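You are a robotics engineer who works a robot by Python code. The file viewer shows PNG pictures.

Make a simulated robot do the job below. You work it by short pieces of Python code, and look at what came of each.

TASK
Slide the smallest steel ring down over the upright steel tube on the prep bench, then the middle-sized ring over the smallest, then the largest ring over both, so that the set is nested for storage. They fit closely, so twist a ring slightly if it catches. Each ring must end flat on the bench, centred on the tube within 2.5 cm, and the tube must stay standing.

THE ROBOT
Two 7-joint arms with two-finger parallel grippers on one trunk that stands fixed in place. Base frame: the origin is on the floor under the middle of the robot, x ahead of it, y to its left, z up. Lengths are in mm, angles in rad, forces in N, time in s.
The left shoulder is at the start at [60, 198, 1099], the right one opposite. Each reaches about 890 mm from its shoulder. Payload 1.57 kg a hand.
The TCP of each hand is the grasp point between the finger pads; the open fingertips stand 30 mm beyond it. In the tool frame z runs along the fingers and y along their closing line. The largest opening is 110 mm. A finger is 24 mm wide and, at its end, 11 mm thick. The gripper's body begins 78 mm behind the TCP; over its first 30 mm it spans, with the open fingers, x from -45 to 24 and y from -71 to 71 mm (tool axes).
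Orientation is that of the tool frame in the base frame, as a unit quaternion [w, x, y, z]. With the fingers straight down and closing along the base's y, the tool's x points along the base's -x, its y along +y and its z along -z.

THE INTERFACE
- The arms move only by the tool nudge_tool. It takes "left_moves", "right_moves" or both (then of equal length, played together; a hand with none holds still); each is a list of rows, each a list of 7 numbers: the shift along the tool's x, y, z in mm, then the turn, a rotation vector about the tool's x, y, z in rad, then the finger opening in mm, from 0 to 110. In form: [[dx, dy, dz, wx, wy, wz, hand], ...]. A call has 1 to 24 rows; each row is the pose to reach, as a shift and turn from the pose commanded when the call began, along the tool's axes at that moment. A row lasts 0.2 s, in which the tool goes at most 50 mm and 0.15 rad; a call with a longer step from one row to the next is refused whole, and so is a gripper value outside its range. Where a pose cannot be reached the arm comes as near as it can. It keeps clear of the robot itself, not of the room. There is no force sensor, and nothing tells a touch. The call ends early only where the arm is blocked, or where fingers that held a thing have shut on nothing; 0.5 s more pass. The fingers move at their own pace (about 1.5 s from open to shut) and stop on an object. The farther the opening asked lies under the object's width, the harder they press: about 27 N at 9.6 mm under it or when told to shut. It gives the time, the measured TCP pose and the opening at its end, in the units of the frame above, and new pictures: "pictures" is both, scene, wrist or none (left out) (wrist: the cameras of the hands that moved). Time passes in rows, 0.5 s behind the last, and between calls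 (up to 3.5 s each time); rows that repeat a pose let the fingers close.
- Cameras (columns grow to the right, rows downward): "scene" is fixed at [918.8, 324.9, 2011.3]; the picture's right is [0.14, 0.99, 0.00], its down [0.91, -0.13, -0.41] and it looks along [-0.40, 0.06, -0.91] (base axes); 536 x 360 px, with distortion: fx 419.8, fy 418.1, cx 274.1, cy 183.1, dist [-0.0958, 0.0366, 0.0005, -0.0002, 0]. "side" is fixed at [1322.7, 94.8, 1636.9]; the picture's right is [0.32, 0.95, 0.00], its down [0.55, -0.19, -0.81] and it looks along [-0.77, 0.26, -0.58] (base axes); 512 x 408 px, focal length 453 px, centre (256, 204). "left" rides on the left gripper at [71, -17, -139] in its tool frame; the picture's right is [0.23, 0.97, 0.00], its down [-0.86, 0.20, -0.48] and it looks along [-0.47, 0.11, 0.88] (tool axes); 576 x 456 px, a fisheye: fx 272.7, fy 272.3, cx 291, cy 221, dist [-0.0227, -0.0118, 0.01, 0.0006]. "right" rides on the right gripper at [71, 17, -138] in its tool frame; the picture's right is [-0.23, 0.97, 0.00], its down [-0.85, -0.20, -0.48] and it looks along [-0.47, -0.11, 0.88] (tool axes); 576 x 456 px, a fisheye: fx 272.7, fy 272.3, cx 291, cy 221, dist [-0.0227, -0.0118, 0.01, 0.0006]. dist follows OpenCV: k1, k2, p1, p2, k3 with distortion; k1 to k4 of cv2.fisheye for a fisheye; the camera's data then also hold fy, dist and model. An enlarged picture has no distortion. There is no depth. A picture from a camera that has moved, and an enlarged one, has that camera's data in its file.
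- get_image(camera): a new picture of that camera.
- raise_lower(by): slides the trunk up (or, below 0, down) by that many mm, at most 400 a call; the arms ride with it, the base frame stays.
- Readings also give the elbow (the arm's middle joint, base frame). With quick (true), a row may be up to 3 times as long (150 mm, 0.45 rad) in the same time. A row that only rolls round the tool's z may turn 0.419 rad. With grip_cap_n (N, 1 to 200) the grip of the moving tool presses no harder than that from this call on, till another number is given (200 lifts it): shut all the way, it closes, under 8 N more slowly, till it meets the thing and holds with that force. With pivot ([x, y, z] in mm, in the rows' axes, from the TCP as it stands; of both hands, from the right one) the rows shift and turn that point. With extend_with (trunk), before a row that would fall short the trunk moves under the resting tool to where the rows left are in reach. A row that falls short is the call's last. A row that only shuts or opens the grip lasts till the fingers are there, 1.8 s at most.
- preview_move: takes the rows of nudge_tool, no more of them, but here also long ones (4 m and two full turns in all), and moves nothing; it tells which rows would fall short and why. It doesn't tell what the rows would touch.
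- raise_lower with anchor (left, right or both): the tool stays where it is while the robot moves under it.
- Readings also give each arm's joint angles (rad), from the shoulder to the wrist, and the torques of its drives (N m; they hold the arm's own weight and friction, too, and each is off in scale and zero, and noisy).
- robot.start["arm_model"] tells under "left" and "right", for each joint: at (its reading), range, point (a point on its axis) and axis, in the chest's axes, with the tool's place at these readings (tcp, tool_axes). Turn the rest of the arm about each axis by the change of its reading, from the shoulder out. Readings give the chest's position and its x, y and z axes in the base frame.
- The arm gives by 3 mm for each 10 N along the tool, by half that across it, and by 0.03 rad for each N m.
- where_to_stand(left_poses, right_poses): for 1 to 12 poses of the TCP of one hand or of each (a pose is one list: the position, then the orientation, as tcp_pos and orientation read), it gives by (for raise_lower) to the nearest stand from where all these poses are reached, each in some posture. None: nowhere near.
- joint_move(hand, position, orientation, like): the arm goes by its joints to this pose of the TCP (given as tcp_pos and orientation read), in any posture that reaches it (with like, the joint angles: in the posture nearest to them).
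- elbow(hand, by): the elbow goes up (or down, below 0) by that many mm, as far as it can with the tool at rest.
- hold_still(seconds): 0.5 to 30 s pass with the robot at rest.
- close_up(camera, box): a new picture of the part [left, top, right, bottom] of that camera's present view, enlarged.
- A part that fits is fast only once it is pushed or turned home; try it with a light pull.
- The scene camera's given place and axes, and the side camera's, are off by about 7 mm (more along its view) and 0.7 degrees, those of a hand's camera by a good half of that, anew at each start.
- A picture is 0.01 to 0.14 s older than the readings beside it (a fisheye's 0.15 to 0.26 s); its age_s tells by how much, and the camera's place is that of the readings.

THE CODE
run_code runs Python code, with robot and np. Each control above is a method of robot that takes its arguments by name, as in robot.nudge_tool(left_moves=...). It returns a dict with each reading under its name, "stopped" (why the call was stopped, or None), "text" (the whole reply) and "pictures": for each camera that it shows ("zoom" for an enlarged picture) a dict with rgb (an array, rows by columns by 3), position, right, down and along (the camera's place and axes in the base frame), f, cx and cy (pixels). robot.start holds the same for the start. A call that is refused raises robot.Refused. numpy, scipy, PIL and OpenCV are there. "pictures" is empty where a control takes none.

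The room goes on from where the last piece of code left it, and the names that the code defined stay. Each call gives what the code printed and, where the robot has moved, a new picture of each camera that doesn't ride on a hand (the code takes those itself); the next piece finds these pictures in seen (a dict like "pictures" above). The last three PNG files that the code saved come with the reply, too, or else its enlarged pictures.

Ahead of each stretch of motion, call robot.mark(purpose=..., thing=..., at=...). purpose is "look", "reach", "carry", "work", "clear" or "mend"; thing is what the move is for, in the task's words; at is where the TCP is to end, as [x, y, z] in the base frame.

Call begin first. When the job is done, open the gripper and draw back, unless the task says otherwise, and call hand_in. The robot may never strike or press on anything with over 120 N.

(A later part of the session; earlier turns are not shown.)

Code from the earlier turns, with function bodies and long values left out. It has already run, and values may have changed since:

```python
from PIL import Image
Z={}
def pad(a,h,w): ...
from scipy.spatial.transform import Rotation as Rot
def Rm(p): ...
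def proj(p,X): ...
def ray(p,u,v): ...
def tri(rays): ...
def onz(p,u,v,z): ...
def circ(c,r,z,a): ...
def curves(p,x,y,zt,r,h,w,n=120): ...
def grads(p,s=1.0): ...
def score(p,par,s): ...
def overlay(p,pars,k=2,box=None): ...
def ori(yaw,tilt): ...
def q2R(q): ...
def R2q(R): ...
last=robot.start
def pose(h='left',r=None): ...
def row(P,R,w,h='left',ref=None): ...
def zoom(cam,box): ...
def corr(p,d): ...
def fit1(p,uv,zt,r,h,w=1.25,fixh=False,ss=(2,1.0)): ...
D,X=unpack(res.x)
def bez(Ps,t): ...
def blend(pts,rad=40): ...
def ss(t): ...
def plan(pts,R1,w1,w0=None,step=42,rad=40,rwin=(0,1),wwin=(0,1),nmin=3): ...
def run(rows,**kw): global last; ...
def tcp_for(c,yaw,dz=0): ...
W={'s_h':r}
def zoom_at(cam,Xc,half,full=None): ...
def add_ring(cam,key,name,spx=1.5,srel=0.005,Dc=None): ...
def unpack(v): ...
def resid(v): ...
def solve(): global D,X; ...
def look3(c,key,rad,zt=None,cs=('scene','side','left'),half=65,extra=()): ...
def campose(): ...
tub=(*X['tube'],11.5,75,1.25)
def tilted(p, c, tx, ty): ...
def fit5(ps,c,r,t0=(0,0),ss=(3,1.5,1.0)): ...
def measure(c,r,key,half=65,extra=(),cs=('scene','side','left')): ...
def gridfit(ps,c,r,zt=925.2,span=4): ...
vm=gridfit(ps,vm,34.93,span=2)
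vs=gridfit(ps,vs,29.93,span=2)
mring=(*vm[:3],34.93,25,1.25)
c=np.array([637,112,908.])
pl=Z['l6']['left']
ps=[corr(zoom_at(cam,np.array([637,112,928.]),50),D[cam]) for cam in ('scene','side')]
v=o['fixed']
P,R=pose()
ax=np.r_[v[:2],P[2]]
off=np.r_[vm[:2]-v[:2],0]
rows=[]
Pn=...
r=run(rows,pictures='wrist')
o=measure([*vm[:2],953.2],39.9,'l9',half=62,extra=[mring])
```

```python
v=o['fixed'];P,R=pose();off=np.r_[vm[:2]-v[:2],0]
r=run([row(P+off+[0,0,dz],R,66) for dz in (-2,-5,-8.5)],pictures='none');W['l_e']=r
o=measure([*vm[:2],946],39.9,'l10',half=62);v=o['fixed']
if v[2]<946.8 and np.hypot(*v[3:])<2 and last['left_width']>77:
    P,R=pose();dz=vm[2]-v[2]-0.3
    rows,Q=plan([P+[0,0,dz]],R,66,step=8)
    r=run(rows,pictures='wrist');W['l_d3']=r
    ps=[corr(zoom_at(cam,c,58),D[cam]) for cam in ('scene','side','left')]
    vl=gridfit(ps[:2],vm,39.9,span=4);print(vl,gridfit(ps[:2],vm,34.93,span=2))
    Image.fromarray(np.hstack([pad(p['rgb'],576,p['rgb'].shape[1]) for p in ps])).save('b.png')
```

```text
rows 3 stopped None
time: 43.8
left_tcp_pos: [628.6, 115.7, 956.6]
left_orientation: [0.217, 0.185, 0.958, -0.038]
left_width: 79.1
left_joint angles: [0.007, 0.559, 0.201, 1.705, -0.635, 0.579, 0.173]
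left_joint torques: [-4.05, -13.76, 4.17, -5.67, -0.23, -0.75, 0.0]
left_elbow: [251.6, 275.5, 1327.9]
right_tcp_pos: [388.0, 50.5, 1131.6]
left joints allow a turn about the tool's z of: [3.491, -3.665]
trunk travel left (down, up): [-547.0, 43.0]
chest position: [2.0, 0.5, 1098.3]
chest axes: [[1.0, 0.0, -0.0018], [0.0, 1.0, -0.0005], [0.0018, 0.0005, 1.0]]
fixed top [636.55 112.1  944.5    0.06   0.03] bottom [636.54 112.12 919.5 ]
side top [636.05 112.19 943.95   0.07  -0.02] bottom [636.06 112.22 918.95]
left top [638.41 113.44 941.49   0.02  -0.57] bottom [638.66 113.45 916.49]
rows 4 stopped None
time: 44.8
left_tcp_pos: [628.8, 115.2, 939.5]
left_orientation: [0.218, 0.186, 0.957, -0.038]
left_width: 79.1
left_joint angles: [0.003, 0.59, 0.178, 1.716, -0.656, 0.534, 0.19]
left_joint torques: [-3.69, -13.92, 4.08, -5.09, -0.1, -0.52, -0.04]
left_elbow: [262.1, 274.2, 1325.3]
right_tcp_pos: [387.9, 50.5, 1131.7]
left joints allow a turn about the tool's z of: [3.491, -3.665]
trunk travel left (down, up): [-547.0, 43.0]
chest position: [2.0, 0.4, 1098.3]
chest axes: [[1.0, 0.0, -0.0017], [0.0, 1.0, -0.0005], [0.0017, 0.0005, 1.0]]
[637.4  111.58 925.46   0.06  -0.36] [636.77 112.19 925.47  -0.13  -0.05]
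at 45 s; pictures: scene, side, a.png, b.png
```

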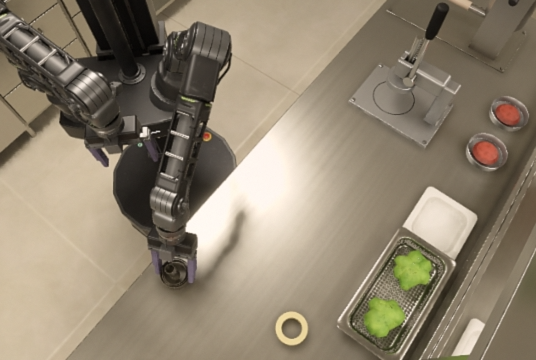

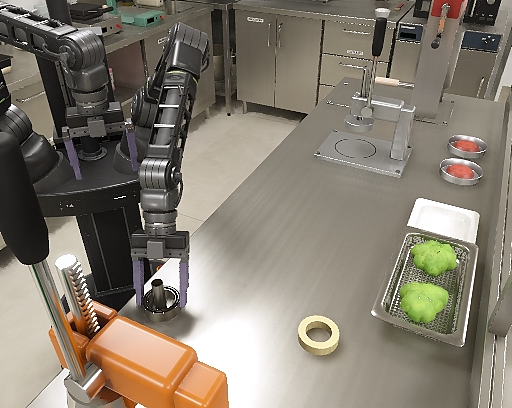

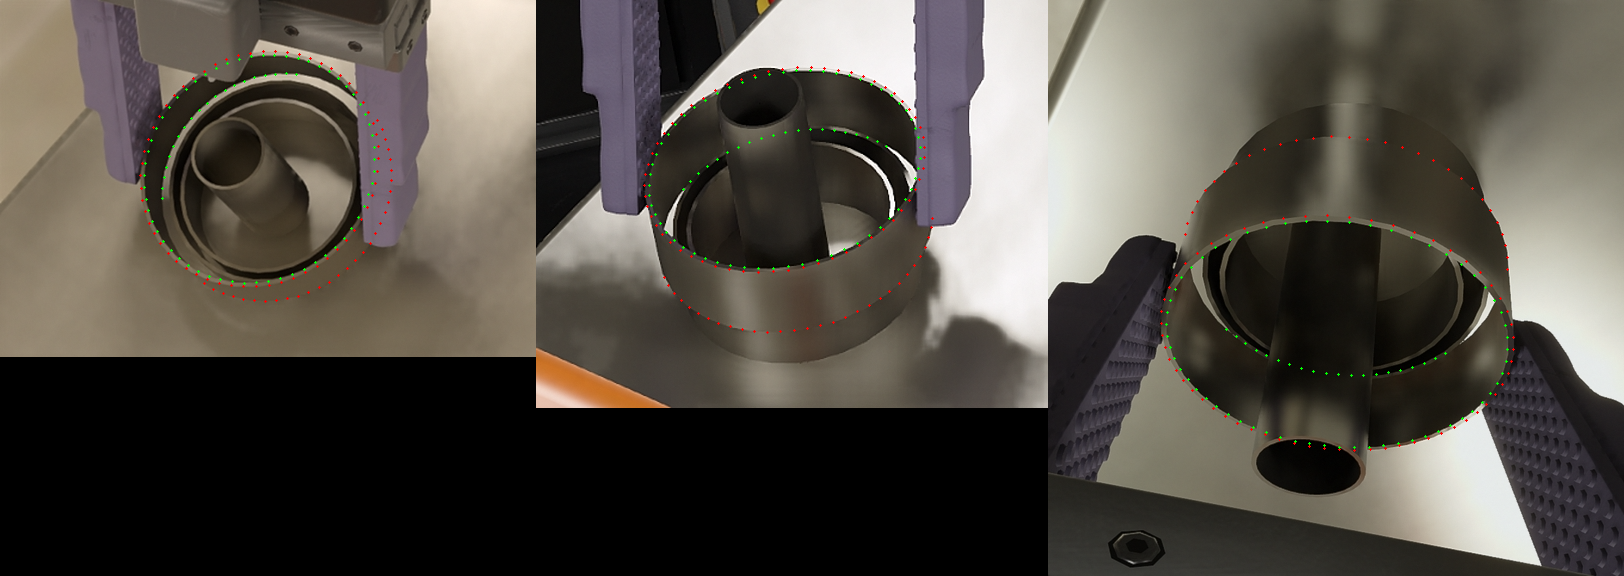

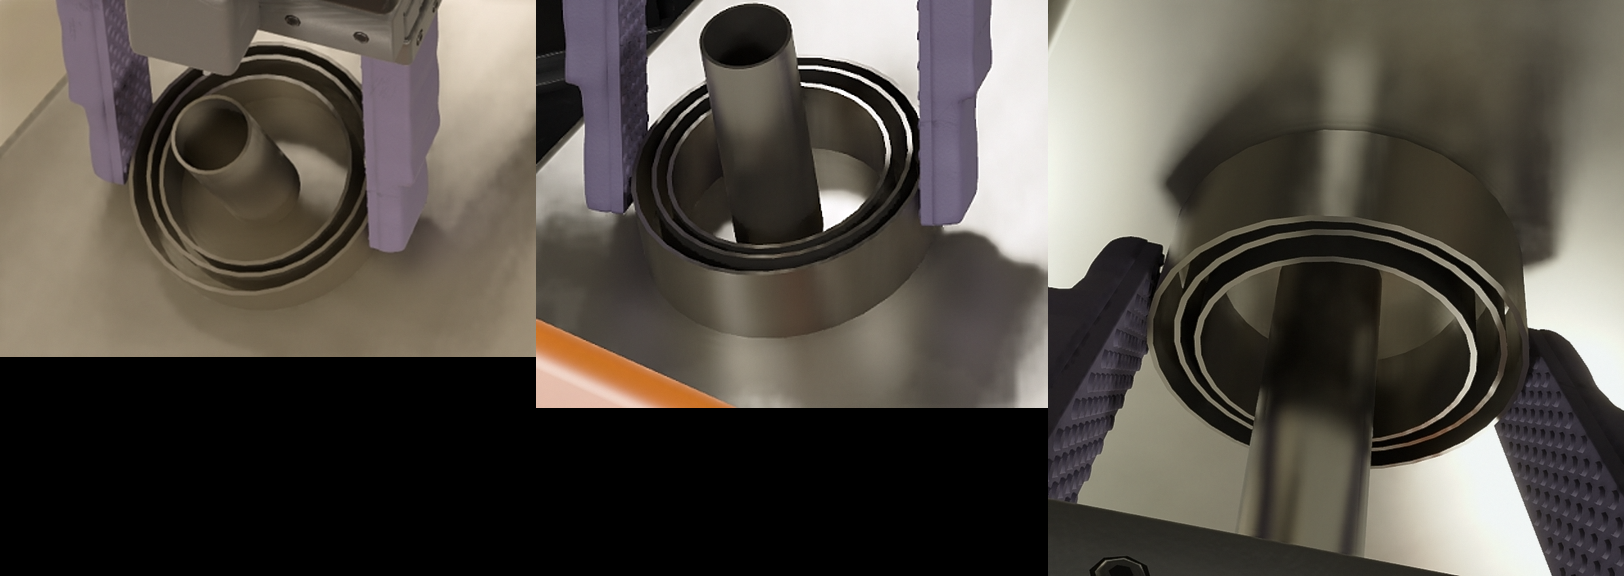

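```python
P,R=pose();end=np.array([590,200,1065.])
robot.mark(purpose='clear',thing='largest ring',at=[float(x) for x in end])
rows,Q=plan([P+[-18,8,90],end],R,102,step=38,rad=35)
rows=[[0,0,0,0,0,0,102]]+rows
pv=robot.preview_move(left_moves=rows)['text'];print(Q,pv);assert 'every row' in pv
r=run(rows,pictures='none')
ps=[corr(zoom_at(cam,[638,110,930],65),D[cam]) for cam in ('scene','side')]
for nm,rr,c0 in (('s',29.93,vs),('m',34.93,vm),('l',39.9,vl)):
    v=gridfit(ps,c0,rr,span=2);print(nm,v,'off tube',np.linalg.norm(v[:2]-X['tube'][:2]))
Image.fromarray(np.hstack([pad(overlay(p,[tub],1),408,p['rgb'].shape[1]) for p in ps])).save('b.png')
```

```text
[[ 626.38  116.28  951.6 ]
 [ 619.12  119.5   987.89]
 [ 611.04  128.82 1022.49]
 [ 601.83  156.34 1044.82]
 [ 592.96  189.08 1059.95]
 [ 590.    200.   1065.  ]] every row is in reach
rows 7 stopped None
time: 47.3
left_tcp_pos: [590.4, 198.5, 1068.1]
left_orientation: [0.217, 0.184, 0.958, -0.04]
left_width: 101.3
left_joint angles: [0.178, 0.255, 0.288, 1.73, -0.386, 0.794, -0.15]
left_joint torques: [-3.17, -11.24, 3.74, -6.81, -0.06, -0.5, 0.02]
left_elbow: [172.0, 306.7, 1365.3]
right_tcp_pos: [388.0, 50.7, 1131.6]
left joints allow a turn about the tool's z of: [3.316, -3.316]
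trunk travel left (down, up): [-547.0, 43.0]
chest position: [1.7, 0.6, 1098.3]
chest axes: [[1.0, -0.0001, -0.0015], [0.0001, 1.0, -0.0006], [0.0015, 0.0006, 1.0]]
s [638.07 111.05 925.51  -0.16   0.15] off tube 2.9006740686853845
m [636.76 112.19 925.48  -0.05  -0.  ] off tube 4.335945505103184
l [637.35 111.52 925.41   0.03  -0.28] off tube 3.5125138114705097
at 47 s; pictures: scene, side, b.png
```

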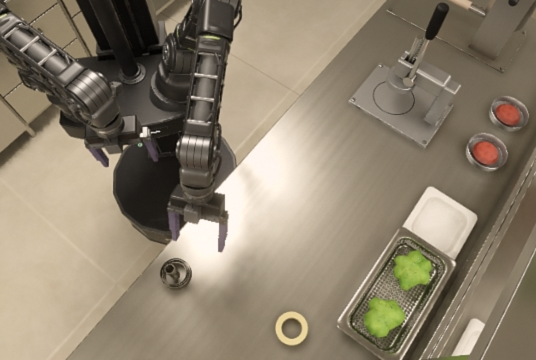

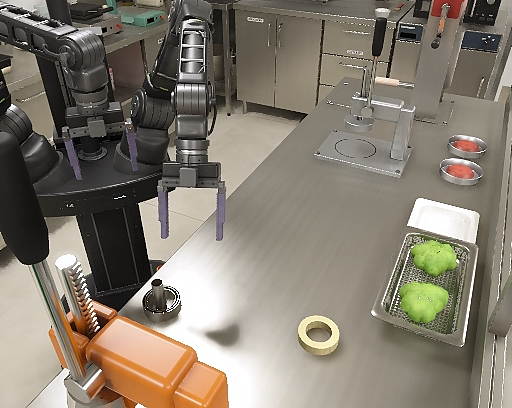

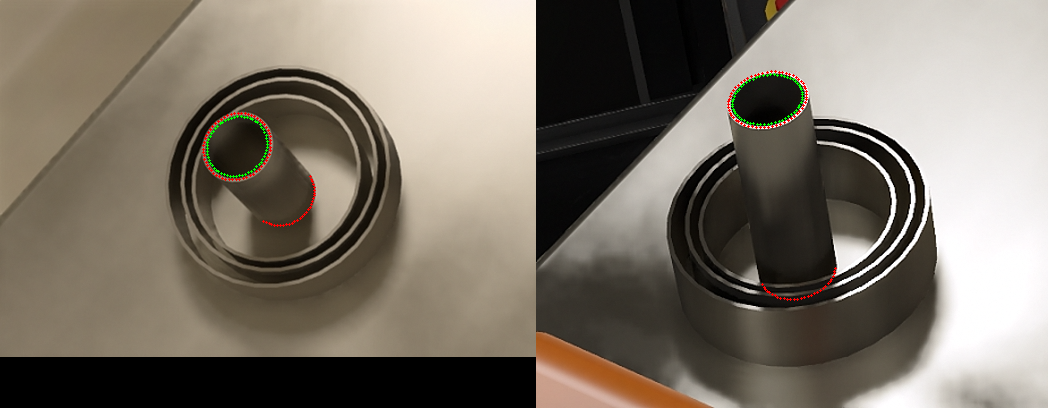

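Request:
hand_in()

```text
Handed in.
```

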